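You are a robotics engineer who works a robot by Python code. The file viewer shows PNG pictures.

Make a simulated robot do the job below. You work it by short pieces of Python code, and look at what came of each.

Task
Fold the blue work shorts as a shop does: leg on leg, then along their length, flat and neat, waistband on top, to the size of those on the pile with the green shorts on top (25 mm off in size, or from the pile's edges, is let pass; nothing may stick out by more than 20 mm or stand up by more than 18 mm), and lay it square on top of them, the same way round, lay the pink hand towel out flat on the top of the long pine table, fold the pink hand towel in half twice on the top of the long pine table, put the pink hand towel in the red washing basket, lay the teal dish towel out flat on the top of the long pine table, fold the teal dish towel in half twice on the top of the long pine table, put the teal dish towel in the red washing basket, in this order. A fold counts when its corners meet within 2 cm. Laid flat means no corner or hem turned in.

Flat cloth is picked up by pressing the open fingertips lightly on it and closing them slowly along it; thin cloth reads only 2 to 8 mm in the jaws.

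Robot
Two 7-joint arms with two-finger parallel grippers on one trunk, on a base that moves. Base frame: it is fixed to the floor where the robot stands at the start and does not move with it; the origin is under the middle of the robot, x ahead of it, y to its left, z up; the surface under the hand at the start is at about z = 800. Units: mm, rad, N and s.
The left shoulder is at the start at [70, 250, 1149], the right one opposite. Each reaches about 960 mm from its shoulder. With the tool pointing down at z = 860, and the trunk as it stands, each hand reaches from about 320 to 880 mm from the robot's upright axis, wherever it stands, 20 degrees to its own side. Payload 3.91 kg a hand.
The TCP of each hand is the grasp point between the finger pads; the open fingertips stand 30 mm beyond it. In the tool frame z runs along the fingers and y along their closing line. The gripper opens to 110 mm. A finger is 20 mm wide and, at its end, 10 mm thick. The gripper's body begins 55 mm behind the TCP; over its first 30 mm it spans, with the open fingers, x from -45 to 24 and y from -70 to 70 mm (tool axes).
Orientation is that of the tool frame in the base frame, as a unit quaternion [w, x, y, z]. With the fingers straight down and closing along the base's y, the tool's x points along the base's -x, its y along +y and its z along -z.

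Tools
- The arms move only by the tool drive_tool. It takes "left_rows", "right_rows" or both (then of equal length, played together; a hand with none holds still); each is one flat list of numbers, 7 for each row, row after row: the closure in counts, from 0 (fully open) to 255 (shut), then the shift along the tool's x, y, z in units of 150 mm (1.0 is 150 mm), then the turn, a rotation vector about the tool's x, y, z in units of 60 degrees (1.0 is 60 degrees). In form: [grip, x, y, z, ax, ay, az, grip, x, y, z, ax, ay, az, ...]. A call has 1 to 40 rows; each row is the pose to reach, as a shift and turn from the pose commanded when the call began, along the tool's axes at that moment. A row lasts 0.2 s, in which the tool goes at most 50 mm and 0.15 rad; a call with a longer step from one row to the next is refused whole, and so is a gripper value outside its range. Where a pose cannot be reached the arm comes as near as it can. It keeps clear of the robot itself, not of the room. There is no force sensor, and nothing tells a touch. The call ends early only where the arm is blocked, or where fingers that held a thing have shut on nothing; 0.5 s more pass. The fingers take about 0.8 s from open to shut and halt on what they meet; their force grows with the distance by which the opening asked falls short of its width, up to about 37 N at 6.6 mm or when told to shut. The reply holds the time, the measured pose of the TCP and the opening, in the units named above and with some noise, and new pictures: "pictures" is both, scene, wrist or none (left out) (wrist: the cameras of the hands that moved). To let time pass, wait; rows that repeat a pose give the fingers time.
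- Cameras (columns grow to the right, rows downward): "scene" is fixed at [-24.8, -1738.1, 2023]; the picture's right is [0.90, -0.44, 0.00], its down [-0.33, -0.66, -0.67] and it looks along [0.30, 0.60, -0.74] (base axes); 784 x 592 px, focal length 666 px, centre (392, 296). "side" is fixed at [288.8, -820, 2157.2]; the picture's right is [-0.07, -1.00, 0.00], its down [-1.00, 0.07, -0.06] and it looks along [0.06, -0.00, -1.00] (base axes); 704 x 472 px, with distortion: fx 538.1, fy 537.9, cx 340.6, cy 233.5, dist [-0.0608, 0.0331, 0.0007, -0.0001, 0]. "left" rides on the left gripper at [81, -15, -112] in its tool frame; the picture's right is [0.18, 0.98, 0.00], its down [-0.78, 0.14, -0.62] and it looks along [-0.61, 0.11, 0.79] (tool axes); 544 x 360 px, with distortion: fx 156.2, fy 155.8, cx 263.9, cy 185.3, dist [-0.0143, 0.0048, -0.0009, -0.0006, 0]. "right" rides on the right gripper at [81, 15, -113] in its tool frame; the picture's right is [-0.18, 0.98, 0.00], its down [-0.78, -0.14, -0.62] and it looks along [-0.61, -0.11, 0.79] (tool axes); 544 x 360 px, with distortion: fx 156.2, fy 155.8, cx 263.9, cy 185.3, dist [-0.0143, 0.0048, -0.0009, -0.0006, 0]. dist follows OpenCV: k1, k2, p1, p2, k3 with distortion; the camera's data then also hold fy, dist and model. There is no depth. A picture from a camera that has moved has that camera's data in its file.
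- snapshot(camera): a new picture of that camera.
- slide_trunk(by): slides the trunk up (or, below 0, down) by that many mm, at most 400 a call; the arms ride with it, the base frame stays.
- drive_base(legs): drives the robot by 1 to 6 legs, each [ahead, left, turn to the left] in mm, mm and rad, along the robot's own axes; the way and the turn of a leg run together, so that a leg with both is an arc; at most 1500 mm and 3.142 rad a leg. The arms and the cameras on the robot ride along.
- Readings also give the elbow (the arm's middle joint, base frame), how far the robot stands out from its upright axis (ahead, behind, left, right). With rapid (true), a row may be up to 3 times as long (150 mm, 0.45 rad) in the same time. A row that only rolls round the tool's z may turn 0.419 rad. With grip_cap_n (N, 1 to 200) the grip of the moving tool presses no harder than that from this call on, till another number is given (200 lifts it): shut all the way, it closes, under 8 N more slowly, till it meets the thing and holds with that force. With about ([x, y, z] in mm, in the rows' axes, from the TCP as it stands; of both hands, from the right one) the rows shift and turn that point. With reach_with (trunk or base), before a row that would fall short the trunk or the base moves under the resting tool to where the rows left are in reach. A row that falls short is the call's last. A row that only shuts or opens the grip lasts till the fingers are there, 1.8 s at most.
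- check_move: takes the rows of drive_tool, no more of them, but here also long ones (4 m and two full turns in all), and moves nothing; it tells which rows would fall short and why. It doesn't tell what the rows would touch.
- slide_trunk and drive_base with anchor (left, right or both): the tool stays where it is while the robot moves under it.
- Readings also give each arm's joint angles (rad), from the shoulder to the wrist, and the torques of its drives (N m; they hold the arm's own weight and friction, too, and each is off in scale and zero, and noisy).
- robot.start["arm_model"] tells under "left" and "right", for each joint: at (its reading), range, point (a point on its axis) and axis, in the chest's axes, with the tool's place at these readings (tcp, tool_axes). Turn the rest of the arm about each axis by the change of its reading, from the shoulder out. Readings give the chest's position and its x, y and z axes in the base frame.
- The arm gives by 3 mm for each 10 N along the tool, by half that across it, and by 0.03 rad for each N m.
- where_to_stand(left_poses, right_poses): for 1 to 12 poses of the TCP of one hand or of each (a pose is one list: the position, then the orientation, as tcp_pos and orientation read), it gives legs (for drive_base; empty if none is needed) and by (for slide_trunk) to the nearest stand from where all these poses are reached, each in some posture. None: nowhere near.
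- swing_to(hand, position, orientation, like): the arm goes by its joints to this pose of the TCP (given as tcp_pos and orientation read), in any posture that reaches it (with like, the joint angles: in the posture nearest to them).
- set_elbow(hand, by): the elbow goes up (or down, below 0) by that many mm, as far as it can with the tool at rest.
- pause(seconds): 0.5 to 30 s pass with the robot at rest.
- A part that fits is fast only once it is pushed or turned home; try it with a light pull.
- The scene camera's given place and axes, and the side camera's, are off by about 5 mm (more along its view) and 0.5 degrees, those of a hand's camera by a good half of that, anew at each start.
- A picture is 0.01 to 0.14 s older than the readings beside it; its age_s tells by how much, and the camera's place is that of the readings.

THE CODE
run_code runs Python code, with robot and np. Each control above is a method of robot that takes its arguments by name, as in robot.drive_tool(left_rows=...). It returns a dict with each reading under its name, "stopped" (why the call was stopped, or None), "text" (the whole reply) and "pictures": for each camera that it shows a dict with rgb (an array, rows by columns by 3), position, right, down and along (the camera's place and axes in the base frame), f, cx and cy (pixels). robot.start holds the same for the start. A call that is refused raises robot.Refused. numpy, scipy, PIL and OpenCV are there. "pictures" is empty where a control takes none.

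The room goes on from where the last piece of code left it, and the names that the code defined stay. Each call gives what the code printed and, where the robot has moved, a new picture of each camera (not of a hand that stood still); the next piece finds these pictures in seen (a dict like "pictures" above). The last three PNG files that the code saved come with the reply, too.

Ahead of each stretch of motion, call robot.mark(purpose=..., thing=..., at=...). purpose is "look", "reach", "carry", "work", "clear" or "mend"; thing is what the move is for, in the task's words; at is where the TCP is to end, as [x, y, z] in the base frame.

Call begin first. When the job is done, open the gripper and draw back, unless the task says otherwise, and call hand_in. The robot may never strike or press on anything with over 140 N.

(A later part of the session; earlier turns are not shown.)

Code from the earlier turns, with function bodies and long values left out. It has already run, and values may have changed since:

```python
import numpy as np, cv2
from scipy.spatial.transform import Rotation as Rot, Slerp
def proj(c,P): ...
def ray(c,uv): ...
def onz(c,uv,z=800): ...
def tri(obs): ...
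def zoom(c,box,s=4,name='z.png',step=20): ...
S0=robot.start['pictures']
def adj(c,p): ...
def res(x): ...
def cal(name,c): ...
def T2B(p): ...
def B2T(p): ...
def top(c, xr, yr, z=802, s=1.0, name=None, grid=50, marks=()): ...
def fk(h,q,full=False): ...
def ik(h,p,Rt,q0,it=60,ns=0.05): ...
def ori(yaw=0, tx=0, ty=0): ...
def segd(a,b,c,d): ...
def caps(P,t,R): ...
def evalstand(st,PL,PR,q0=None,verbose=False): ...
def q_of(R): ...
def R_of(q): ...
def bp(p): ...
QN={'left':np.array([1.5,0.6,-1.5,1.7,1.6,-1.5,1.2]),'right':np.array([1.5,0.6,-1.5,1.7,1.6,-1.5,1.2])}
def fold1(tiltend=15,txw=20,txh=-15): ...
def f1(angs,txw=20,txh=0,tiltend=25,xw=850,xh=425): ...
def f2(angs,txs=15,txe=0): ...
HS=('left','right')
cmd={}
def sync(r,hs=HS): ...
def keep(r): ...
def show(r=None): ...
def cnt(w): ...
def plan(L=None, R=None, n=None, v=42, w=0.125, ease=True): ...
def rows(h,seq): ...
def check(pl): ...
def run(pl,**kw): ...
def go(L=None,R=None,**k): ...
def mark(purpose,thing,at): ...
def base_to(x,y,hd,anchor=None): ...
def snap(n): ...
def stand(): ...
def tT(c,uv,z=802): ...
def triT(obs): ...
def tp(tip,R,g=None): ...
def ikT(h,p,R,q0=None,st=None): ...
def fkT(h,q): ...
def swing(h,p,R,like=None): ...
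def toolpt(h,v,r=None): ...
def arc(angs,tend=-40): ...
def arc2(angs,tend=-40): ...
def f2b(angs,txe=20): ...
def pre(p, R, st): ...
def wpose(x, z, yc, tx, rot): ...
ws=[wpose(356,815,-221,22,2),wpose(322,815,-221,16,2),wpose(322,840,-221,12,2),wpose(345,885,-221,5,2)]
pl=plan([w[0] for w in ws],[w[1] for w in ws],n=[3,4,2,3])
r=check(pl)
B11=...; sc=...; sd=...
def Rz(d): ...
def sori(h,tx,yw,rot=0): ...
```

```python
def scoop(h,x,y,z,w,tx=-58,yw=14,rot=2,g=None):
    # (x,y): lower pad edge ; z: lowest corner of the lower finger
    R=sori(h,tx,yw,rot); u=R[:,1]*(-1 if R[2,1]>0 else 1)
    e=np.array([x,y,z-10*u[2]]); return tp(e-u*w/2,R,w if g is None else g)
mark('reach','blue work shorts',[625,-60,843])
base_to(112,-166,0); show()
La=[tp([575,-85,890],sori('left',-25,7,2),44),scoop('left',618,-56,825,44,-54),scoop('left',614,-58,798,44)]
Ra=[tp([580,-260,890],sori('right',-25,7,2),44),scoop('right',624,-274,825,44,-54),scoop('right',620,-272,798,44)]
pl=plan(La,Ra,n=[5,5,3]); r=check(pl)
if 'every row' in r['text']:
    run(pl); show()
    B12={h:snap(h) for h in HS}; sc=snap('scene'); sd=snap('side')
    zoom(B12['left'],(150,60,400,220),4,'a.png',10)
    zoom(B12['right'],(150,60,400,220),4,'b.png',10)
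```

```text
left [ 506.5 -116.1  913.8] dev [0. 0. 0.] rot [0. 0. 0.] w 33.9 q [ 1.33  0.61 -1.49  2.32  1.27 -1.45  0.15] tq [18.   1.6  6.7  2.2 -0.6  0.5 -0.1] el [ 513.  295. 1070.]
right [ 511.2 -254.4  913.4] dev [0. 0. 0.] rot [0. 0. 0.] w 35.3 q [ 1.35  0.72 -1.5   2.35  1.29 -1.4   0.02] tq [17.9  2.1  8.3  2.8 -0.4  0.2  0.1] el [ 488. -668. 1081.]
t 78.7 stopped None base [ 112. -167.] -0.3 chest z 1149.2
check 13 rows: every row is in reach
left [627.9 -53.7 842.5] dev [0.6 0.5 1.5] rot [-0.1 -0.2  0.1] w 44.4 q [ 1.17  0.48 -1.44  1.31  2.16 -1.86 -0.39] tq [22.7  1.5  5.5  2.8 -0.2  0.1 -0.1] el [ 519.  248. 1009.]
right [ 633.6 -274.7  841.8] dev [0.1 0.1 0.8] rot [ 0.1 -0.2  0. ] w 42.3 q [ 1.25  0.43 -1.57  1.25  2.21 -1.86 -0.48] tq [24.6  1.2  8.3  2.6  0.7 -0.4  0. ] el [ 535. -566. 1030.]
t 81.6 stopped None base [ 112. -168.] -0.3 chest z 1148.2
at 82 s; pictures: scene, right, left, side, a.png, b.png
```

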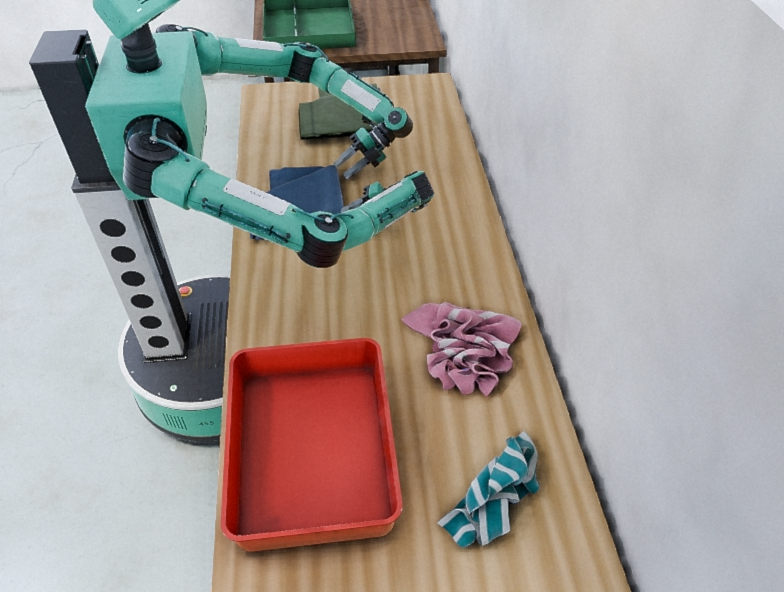

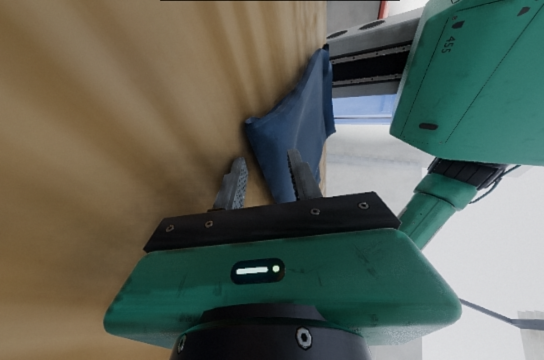

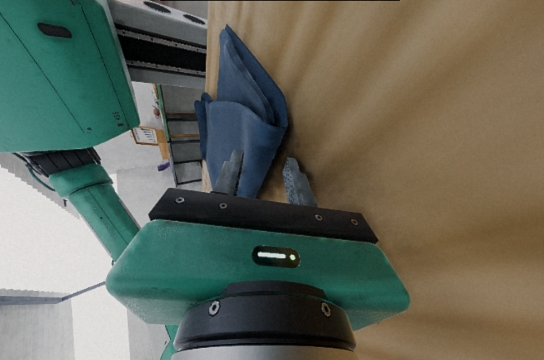

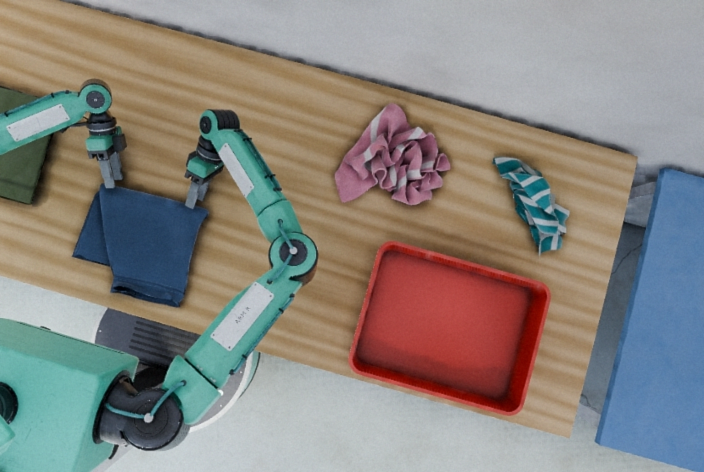

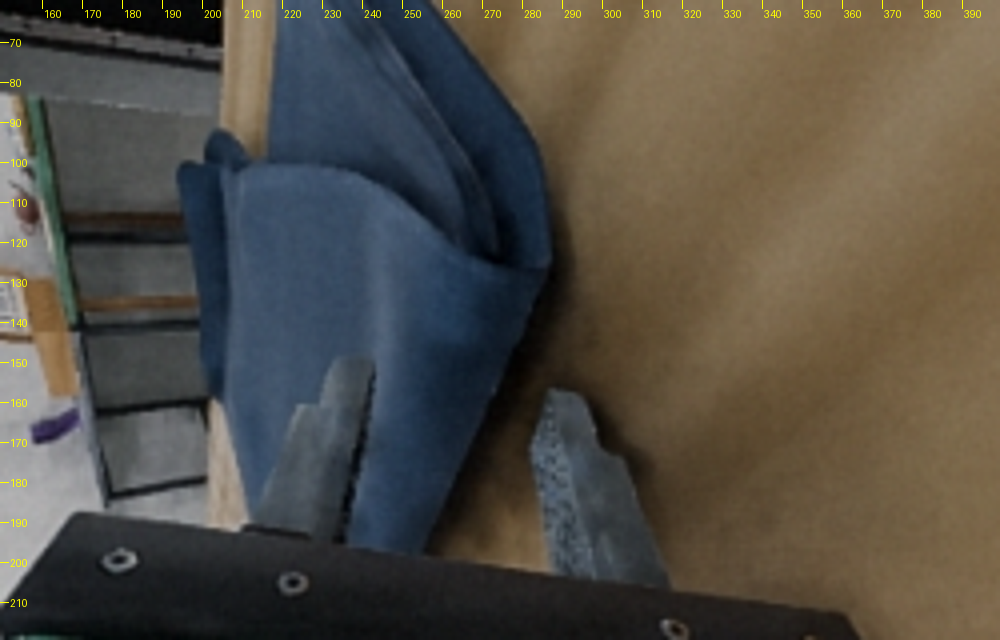

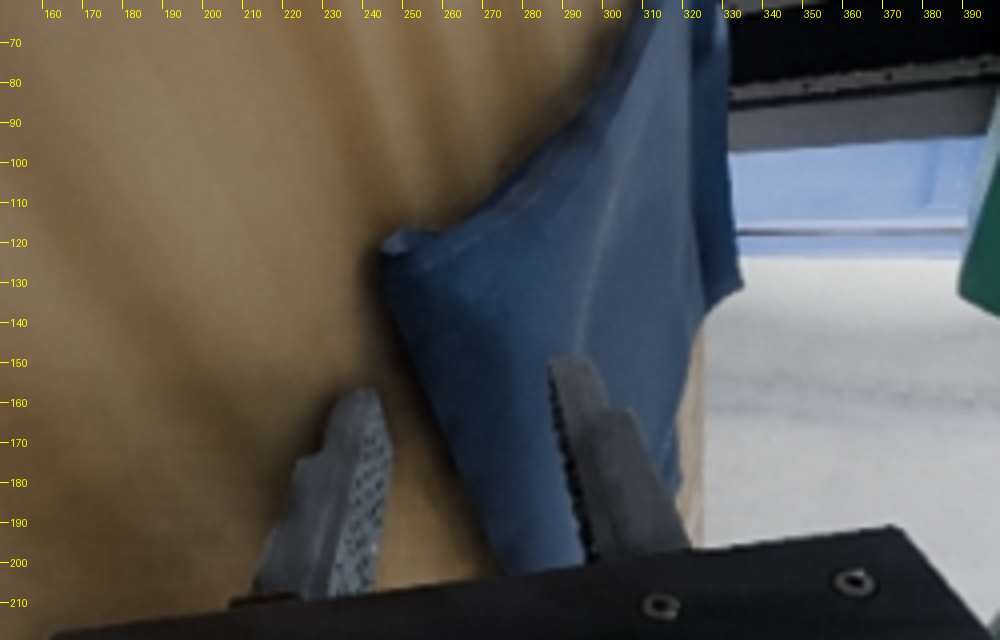

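```python
go(L=[scoop('left',568,-62,799,44)],R=[scoop('right',574,-270,798.5,44)],n=[7]); show()
B13={h:snap(h) for h in HS}; sc=snap('scene'); sd=snap('side')
zoom(B13['left'],(150,60,400,220),4,'a.png',10)
zoom(B13['right'],(150,60,400,220),4,'b.png',10)
top(sd,(250,750),(-400,100),z=815,s=1.8,name='c.png')
```

```text
left [582.8 -57.6 842.7] dev [1.6 0.6 0.7] rot [ 0.2 -0.5  0.1] w 44.4 q [ 1.13  0.55 -1.44  1.49  2.15 -1.78 -0.3 ] tq [18.6  1.8  5.4  4.7  0.3  0.  -0. ] el [ 503.  273. 1002.]
right [ 588.3 -273.2  841.7] dev [ 0.8 -0.4  0.2] rot [ 0.1 -0.3 -0.2] w 42.3 q [ 1.22  0.5  -1.57  1.44  2.21 -1.78 -0.39] tq [23.2  2.   9.3  3.1  0.9 -0.4  0. ] el [ 520. -593. 1027.]
t 83.5 stopped None base [ 112. -167.] -0.3 chest z 1149.5
at 83 s; pictures: scene, right, left, side, a.png, b.png, c.png
```

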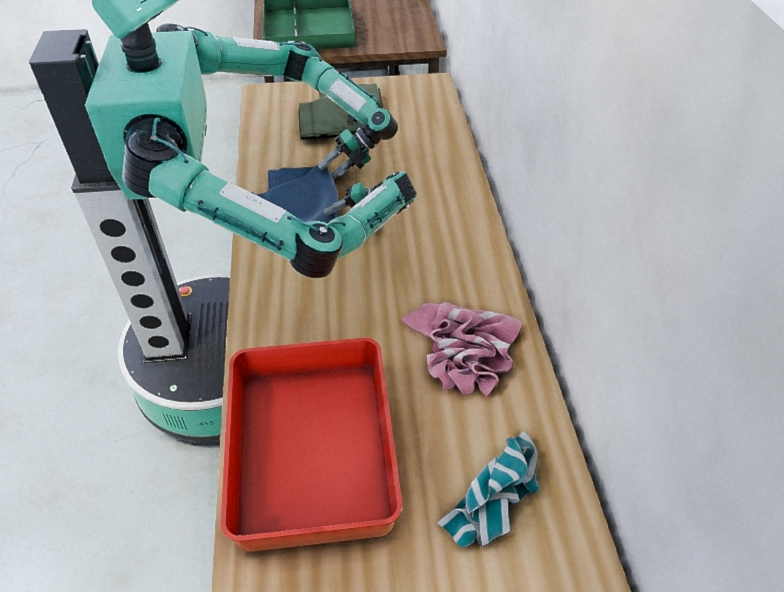

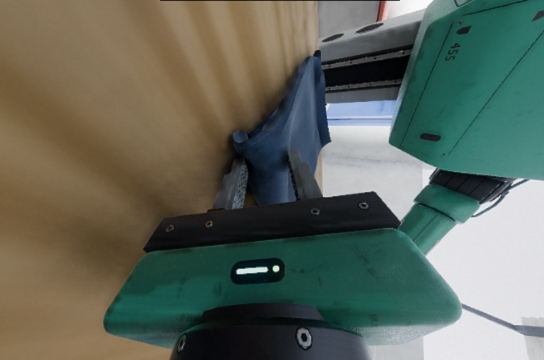

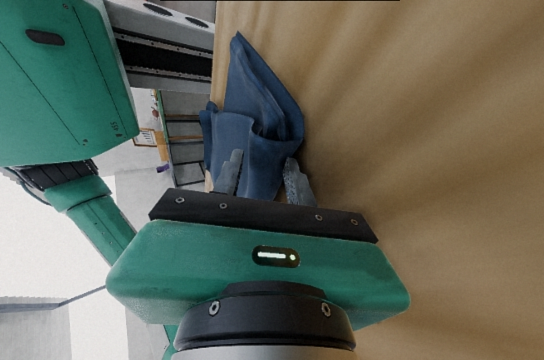

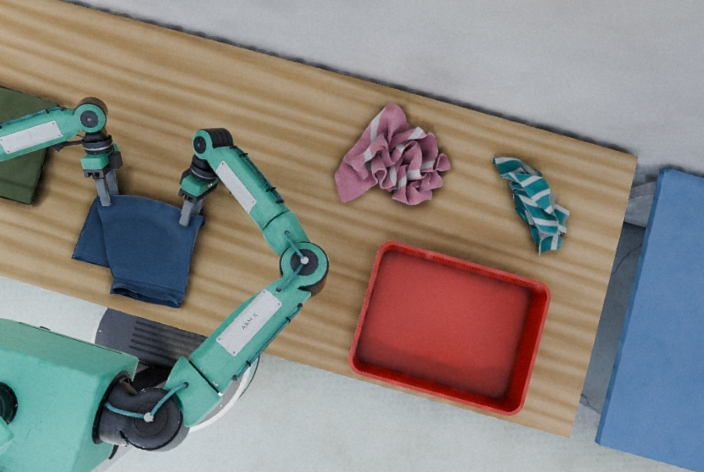

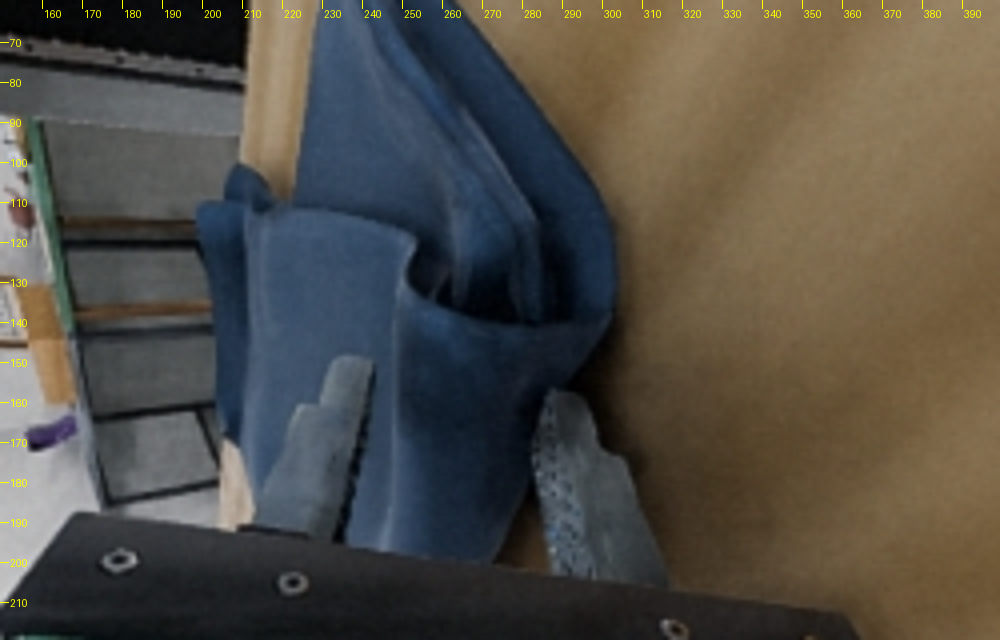

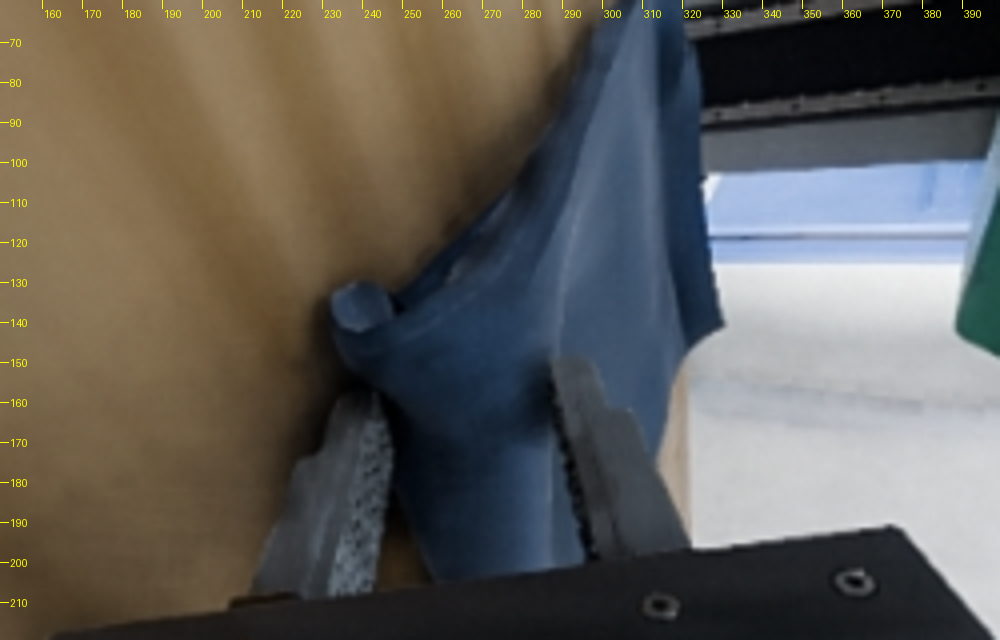

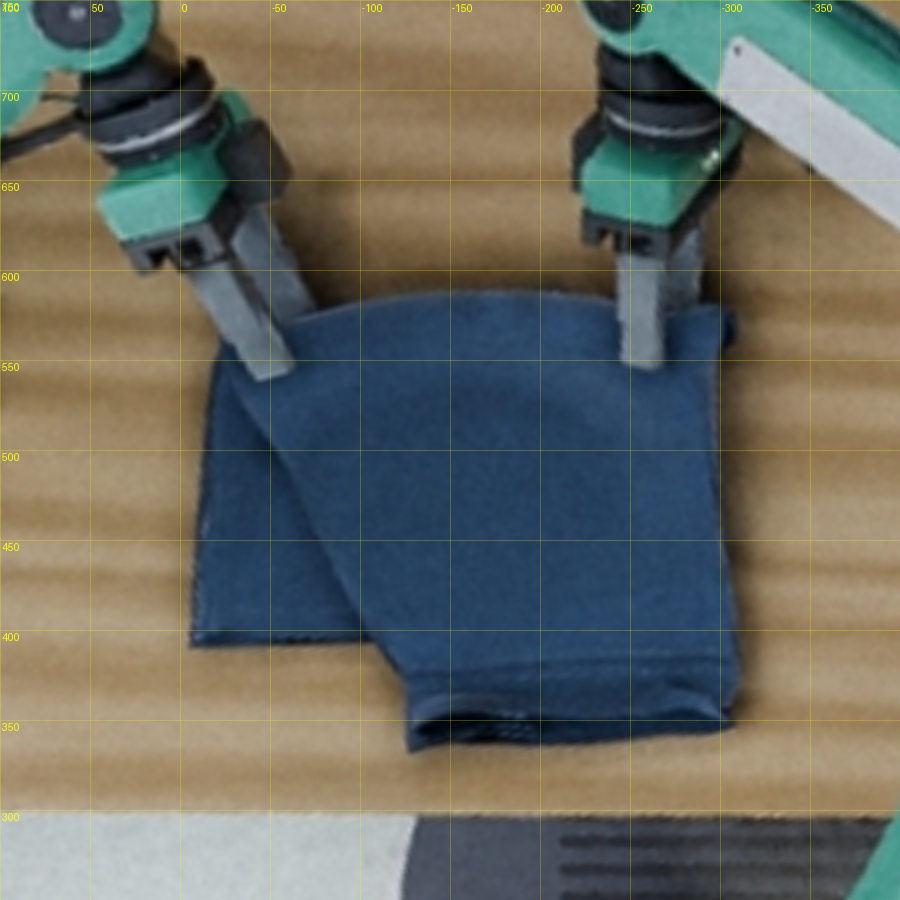

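```python
go(L=[scoop('left',553,-64,799.5,14,-52),scoop('left',553,-64,800,12,-52,g=0),(None,)],R=[scoop('right',559,-268,799,14,-52),scoop('right',559,-268,800,12,-52,g=0),(None,)],n=[7,2,1],grip_cap_n=22); show()
B14={h:snap(h) for h in HS}; sc=snap('scene'); sd=snap('side')
zoom(B14['left'],(190,80,350,220),6,'a.png',10)
zoom(B14['right'],(190,80,350,220),6,'b.png',10)
top(sd,(250,750),(-400,100),z=815,s=1.8,name='c.png')
```

```text
!! time_s: 85.4
left_tcp_pos: [520.2, -244.8, 831.6]
left_orientation: [-0.318, 0.655, 0.617, -0.3]
left_gripper_width: 11.5
left_joint angles: [1.141, 0.574, -1.466, 1.573, 2.072, -1.71, -0.284]
left_joint torques: [21.68, 2.65, 7.23, 3.3, 0.25, -0.02, -0.08]
left_elbow: [563.9, 100.0, 1006.9]
right_tcp_pos: [456.1, -448.5, 831.5]
right_orientation: [-0.216, -0.439, 0.784, 0.382]
right_gripper_width: 14.0
right_joint angles: [1.227, 0.522, -1.583, 1.517, 2.126, -1.709, -0.363]
right_joint torques: [21.71, 2.41, 8.51, 3.35, 0.42, -0.31, 0.12]
right_elbow: [288.0, -738.9, 1029.2]
left joints allow a turn about the tool's z of: [2.793, -3.84]
right joints allow a turn about the tool's z of: [3.84, -2.618]
trunk travel left (down, up): [-584.0, 356.0]
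robot x, y, heading: [50.2, -195.2, -0.344]
stands out: [680.0, 290.0, 530.0, 510.0]
chest position: [54.4, -197.3, 1148.7]
chest axes: [[0.9423, -0.3346, -0.0043], [0.3346, 0.9424, -0.0001], [0.004, -0.0014, 1.0]]
stopped in row 7 (left hand): the held thing left the tool; the commanded pose is now the measured one
Traceback (most recent call last):
  File "code42", line 2, in <module>
    go(L=[scoop('left',553,-64,799.5,14,-52),scoop('left',553,-64,800,12,-52,g=0),(None,)],R=[scoop('right',559,-268,799,14,-52),scoop('right',559,-268,800,12,-52,g=0),(None,)],n=[7,2,1],grip_cap_n=22); show()
    ~~^^^^^^^^^^^^^^^^^^^^^^^^^^^^^^^^^^^^^^^^^^^^^^^^^^^^^^^^^^^^^^^^^^^^^^^^^^^^^^^^^^^^^^^^^^^^^^^^^^^^^^^^^^^^^^^^^^^^^^^^^^^^^^^^^^^^^^^^^^^^^^^^^^^^^^^^^^^^^^^^^^^^^^^^^^^^^^^^^^^^^^^^^^^^^^^^^^^
RuntimeError: stopped
at 85 s; pictures: scene, right, left, side
```

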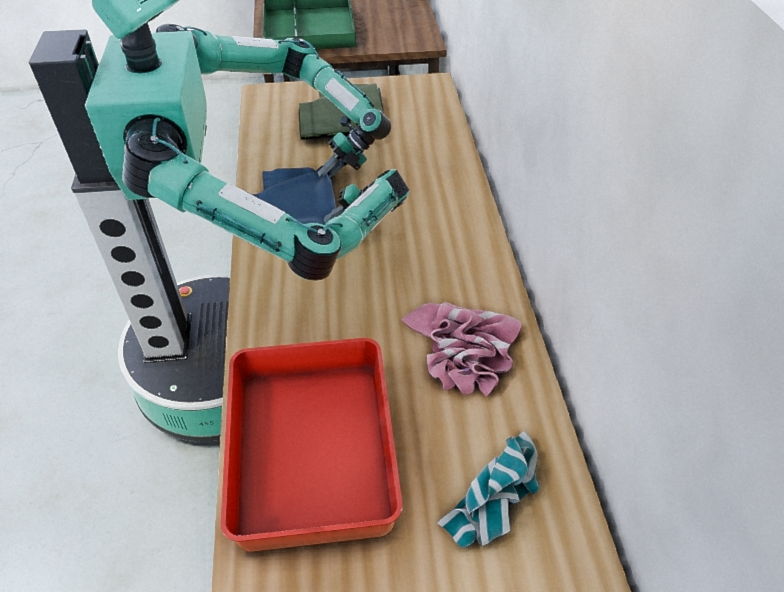

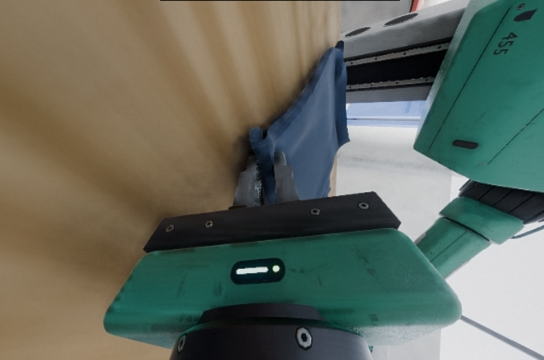

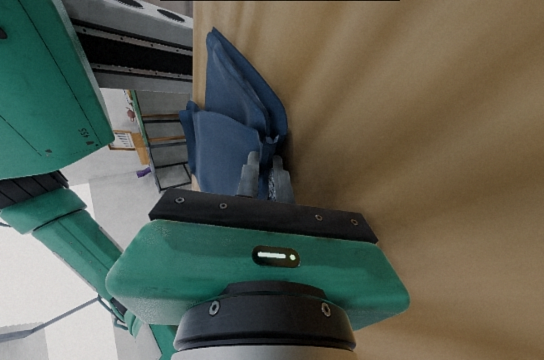

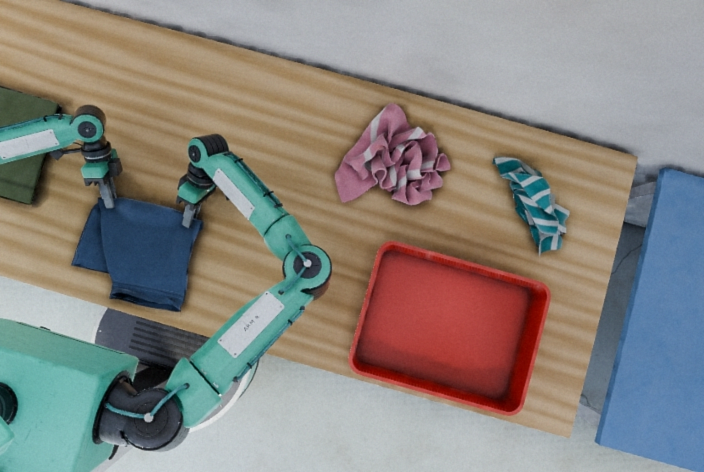

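```python
show()
B14={h:snap(h) for h in HS}; sc=snap('scene'); sd=snap('side')
zoom(B14['left'],(190,80,350,220),7,'a.png',10)
zoom(B14['right'],(190,80,350,220),7,'b.png',10)
top(sd,(250,750),(-400,100),z=815,s=1.8,name='c.png')
```

```text
left [572.  -58.1 831.6] dev [0. 0. 0.] rot [0. 0. 0.] w 11.5 q [ 1.14  0.57 -1.47  1.57  2.07 -1.71 -0.28] tq [21.7  2.6  7.2  3.3  0.2 -0.  -0.1] el [ 499.  282. 1007.]
right [ 579.2 -271.5  831.5] dev [0. 0. 0.] rot [0. 0. 0.] w 14.0 q [ 1.23  0.52 -1.58  1.52  2.13 -1.71 -0.36] tq [21.7  2.4  8.5  3.4  0.4 -0.3  0.1] el [ 517. -601. 1029.]
t 85.4 stopped stopped in row 7 (left hand): the held thing left the tool; the commanded pose is now the measured one base [ 112. -167.] -0.3 chest z 1148.7
at 85 s; pictures: a.png, b.png, c.png
```

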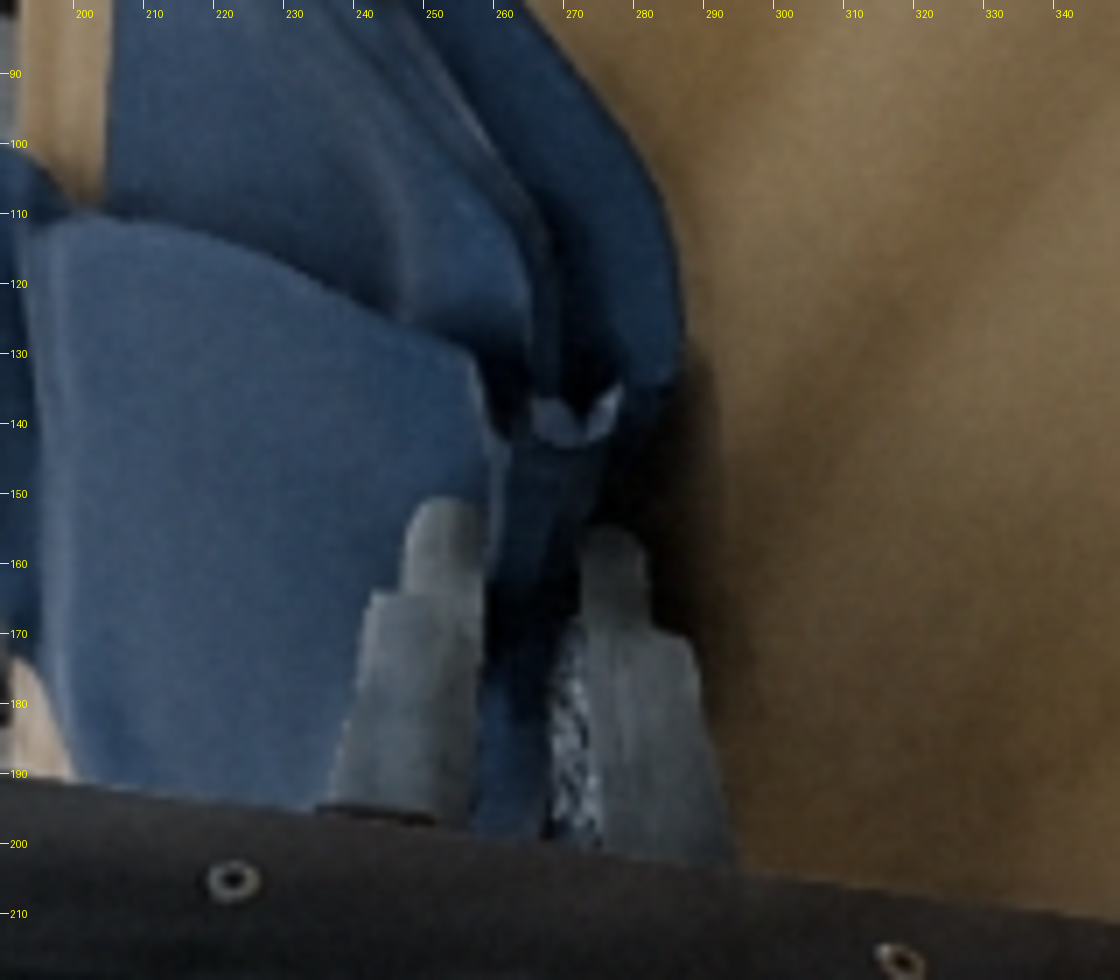

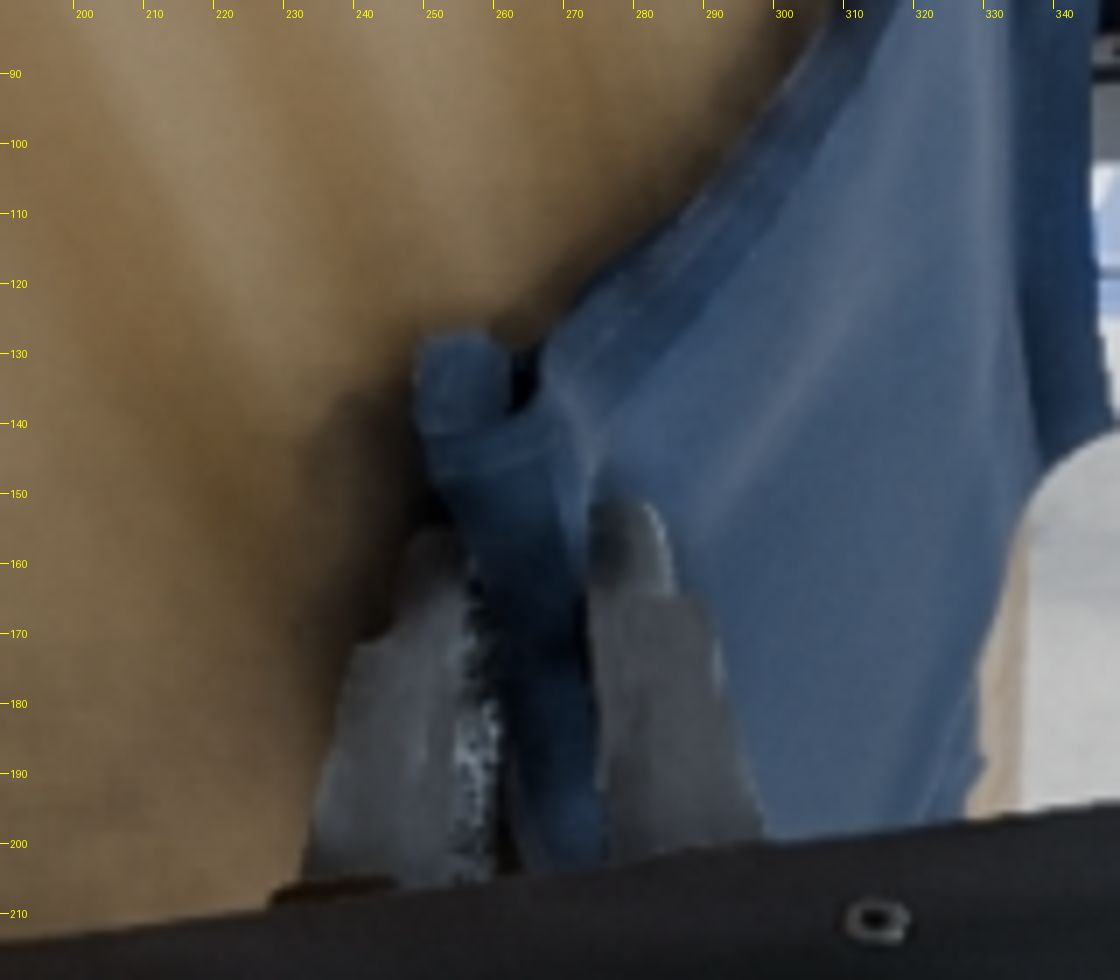

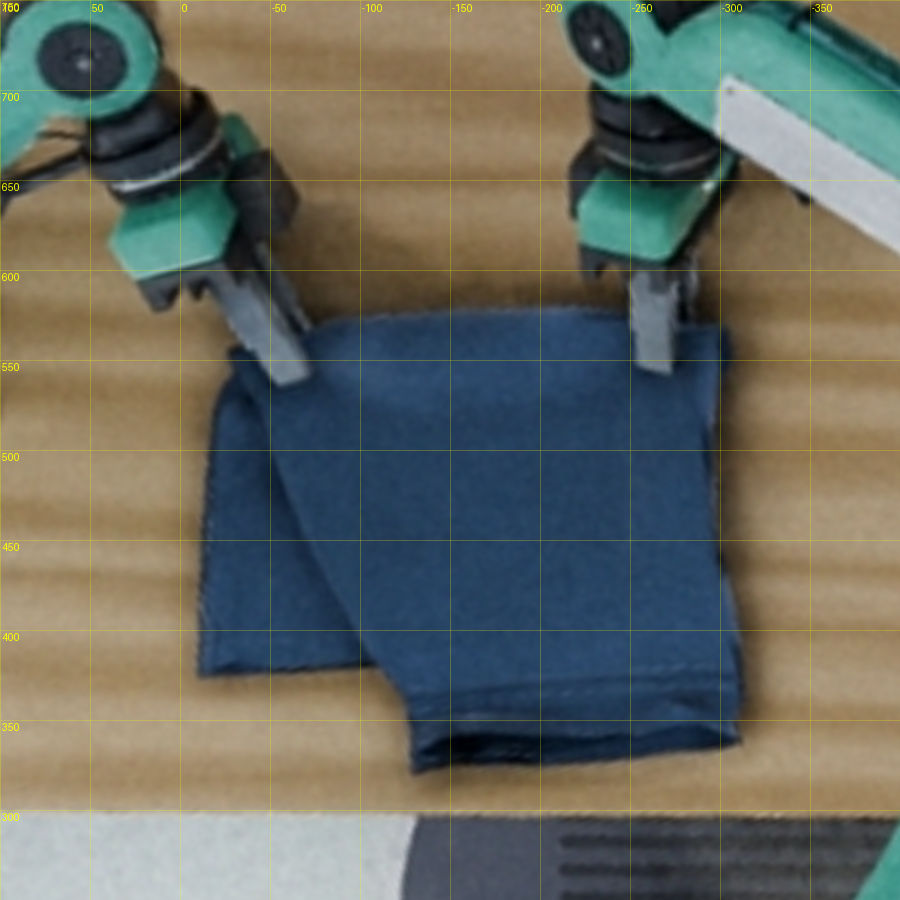

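```python
go(L=[(cmd['left'][0]+[0,0,-1.5],None,0),(None,)],R=[(cmd['right'][0]+[0,0,-1.5],None,0),(None,)],n=[1,1],grip_cap_n=25); show()
B14={h:snap(h) for h in HS}
zoom(B14['left'],(190,80,350,220),7,'a.png',10)
zoom(B14['right'],(190,80,350,220),7,'b.png',10)
```

```text
left [572.2 -57.8 830.5] dev [0.2 0.3 0.4] rot [0.  0.  0.1] w 11.9 q [ 1.14  0.57 -1.47  1.57  2.07 -1.71 -0.29] tq [21.3  2.   6.9  3.3  0.1 -0.  -0.1] el [ 499.  282. 1006.]
right [ 579.6 -271.4  831.2] dev [0.5 0.2 1.2] rot [0.2 0.2 0. ] w 9.4 q [ 1.23  0.52 -1.58  1.51  2.13 -1.71 -0.37] tq [21.2  1.8  8.4  3.4  0.3 -0.3  0. ] el [ 517. -600. 1028.]
t 86.0 stopped None base [ 112. -167.] -0.3 chest z 1148.8
at 86 s; pictures: scene, right, side, a.png, b.png
```

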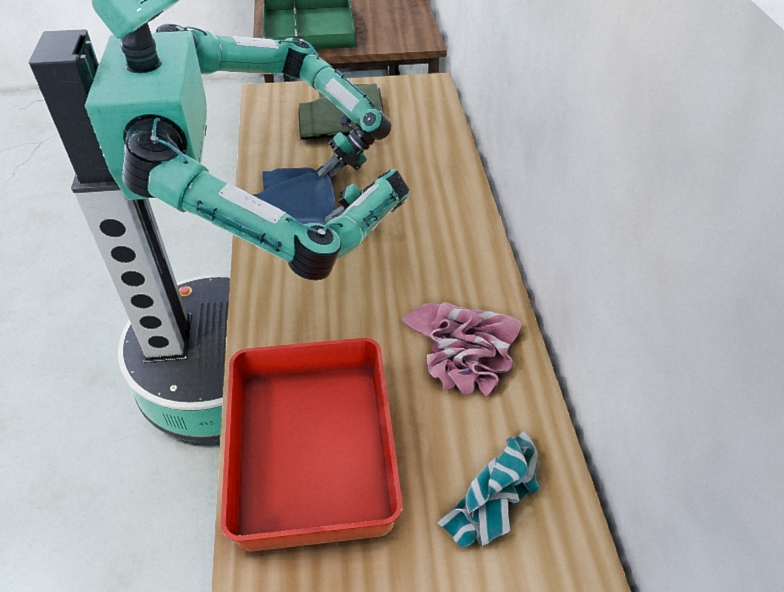

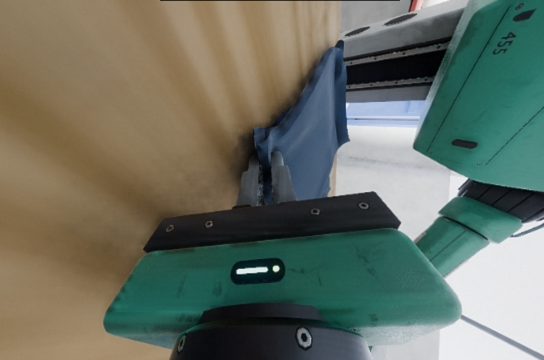

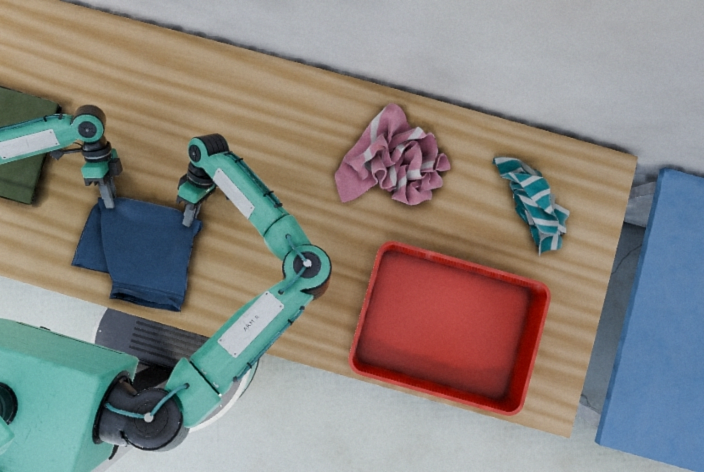

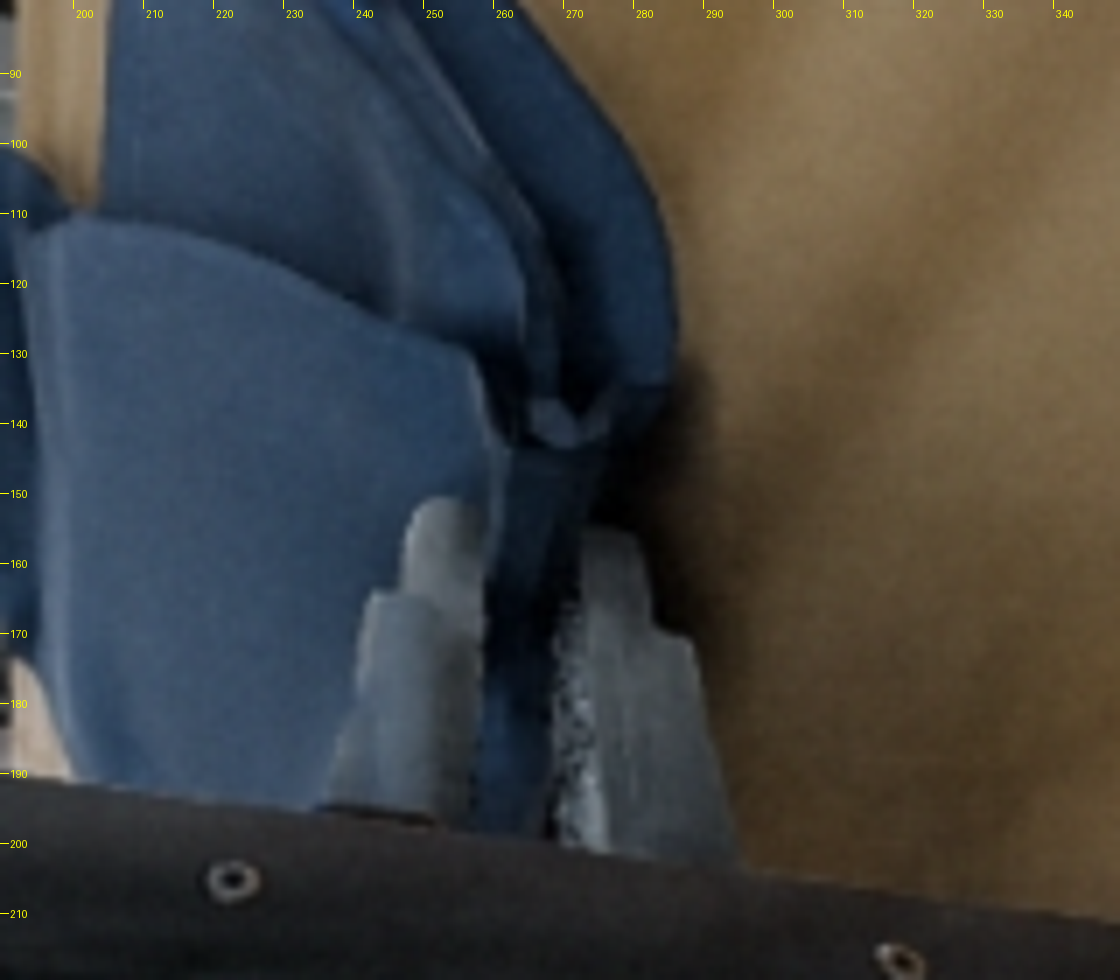

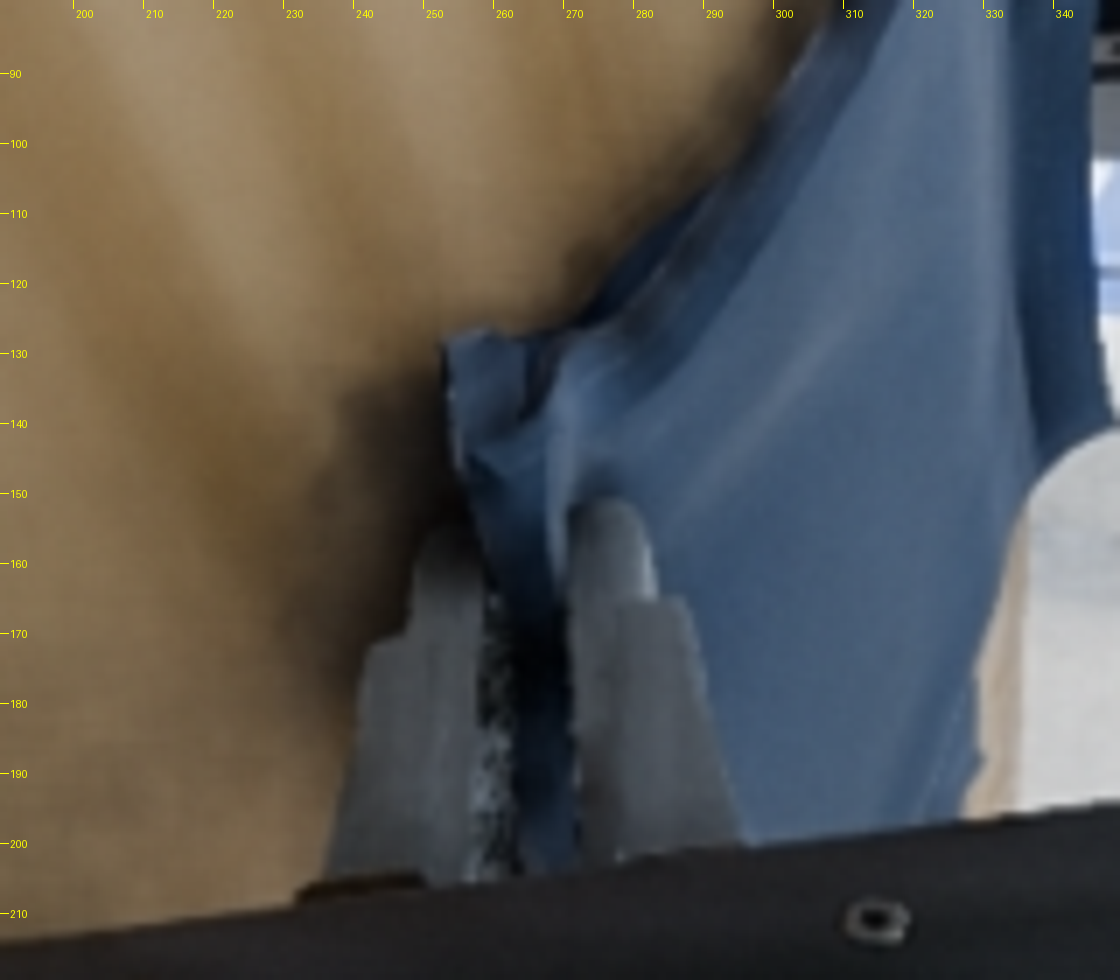

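```python
def tipof(h): return cmd[h][0]+30*cmd[h][1][:,2]
print(tipof('left'),tipof('right'))
HW=np.linalg.norm(tipof('left')-tipof('right'))/2; print(HW)
def bpose(x,yc,z,tx,yw,rot=0,g=None):
    d=HW*np.array([-np.sin(np.radians(rot)),np.cos(np.radians(rot)),0]); c=np.array([x,yc,z])
    return tp(c+d,sori('left',tx,yw,rot),g),tp(c-d,sori('right',tx,yw,rot),g)
def go2(ws,**k):
    pl=plan([w[0] for w in ws],[w[1] for w in ws],**{a:k[a] for a in k if a in('n','v','w')})
    r=robot.check_move(**{h+'_rows':rows(h,s[:40]) for h,s in pl.items()})
    if 'every row' not in r['text']: print(r['text']); raise RuntimeError('reach')
    return run(pl,**{a:k[a] for a in k if a not in('n','v','w')})
mark('carry','blue work shorts',[745,277,870])
go2([bpose(535,-165,860,-44,12,2),bpose(505,-150,970,-22,8,2),bpose(505,-90,1092,-8,6,1)],v=32); show()
B15={h:snap(h) for h in HS}; sc=snap('scene'); sd=snap('side')
zoom(sc,(220,40,420,240),5,'a.png',10)
zoom(B15['left'],(150,20,400,220),4,'b.png',10)
zoom(B15['right'],(150,20,400,220),4,'c.png',10)
```

```text
[549.30974648 -64.61933178 811.55783833] [ 556.02390169 -266.67097242  811.55529688]
101.08158261304118
left [ 507.    12.3 1121.1] dev [-0.4  0.7 -0.6] rot [ 0.  -0.1  0. ] w 11.9 q [ 1.78  0.84 -1.31  2.2   2.08 -1.82  0.01] tq [16.6 -1.6  6.5 -2.7 -0.3  0.2 -0.1] el [ 458.  366. 1214.]
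right [ 510.4 -191.5 1122.1] dev [-0.5 -0.1  0.4] rot [-0.1  0.3 -0.2] w 8.0 q [ 1.81  0.4  -1.36  2.01  2.05 -1.72  0.2 ] tq [20.9  0.5  9.5 -1.9  0.2 -0.1  0.2] el [ 544. -558. 1243.]
t 89.5 stopped None base [ 112. -167.] -0.3 chest z 1148.5
at 90 s; pictures: scene, right, left, side, a.png, b.png, c.png
```

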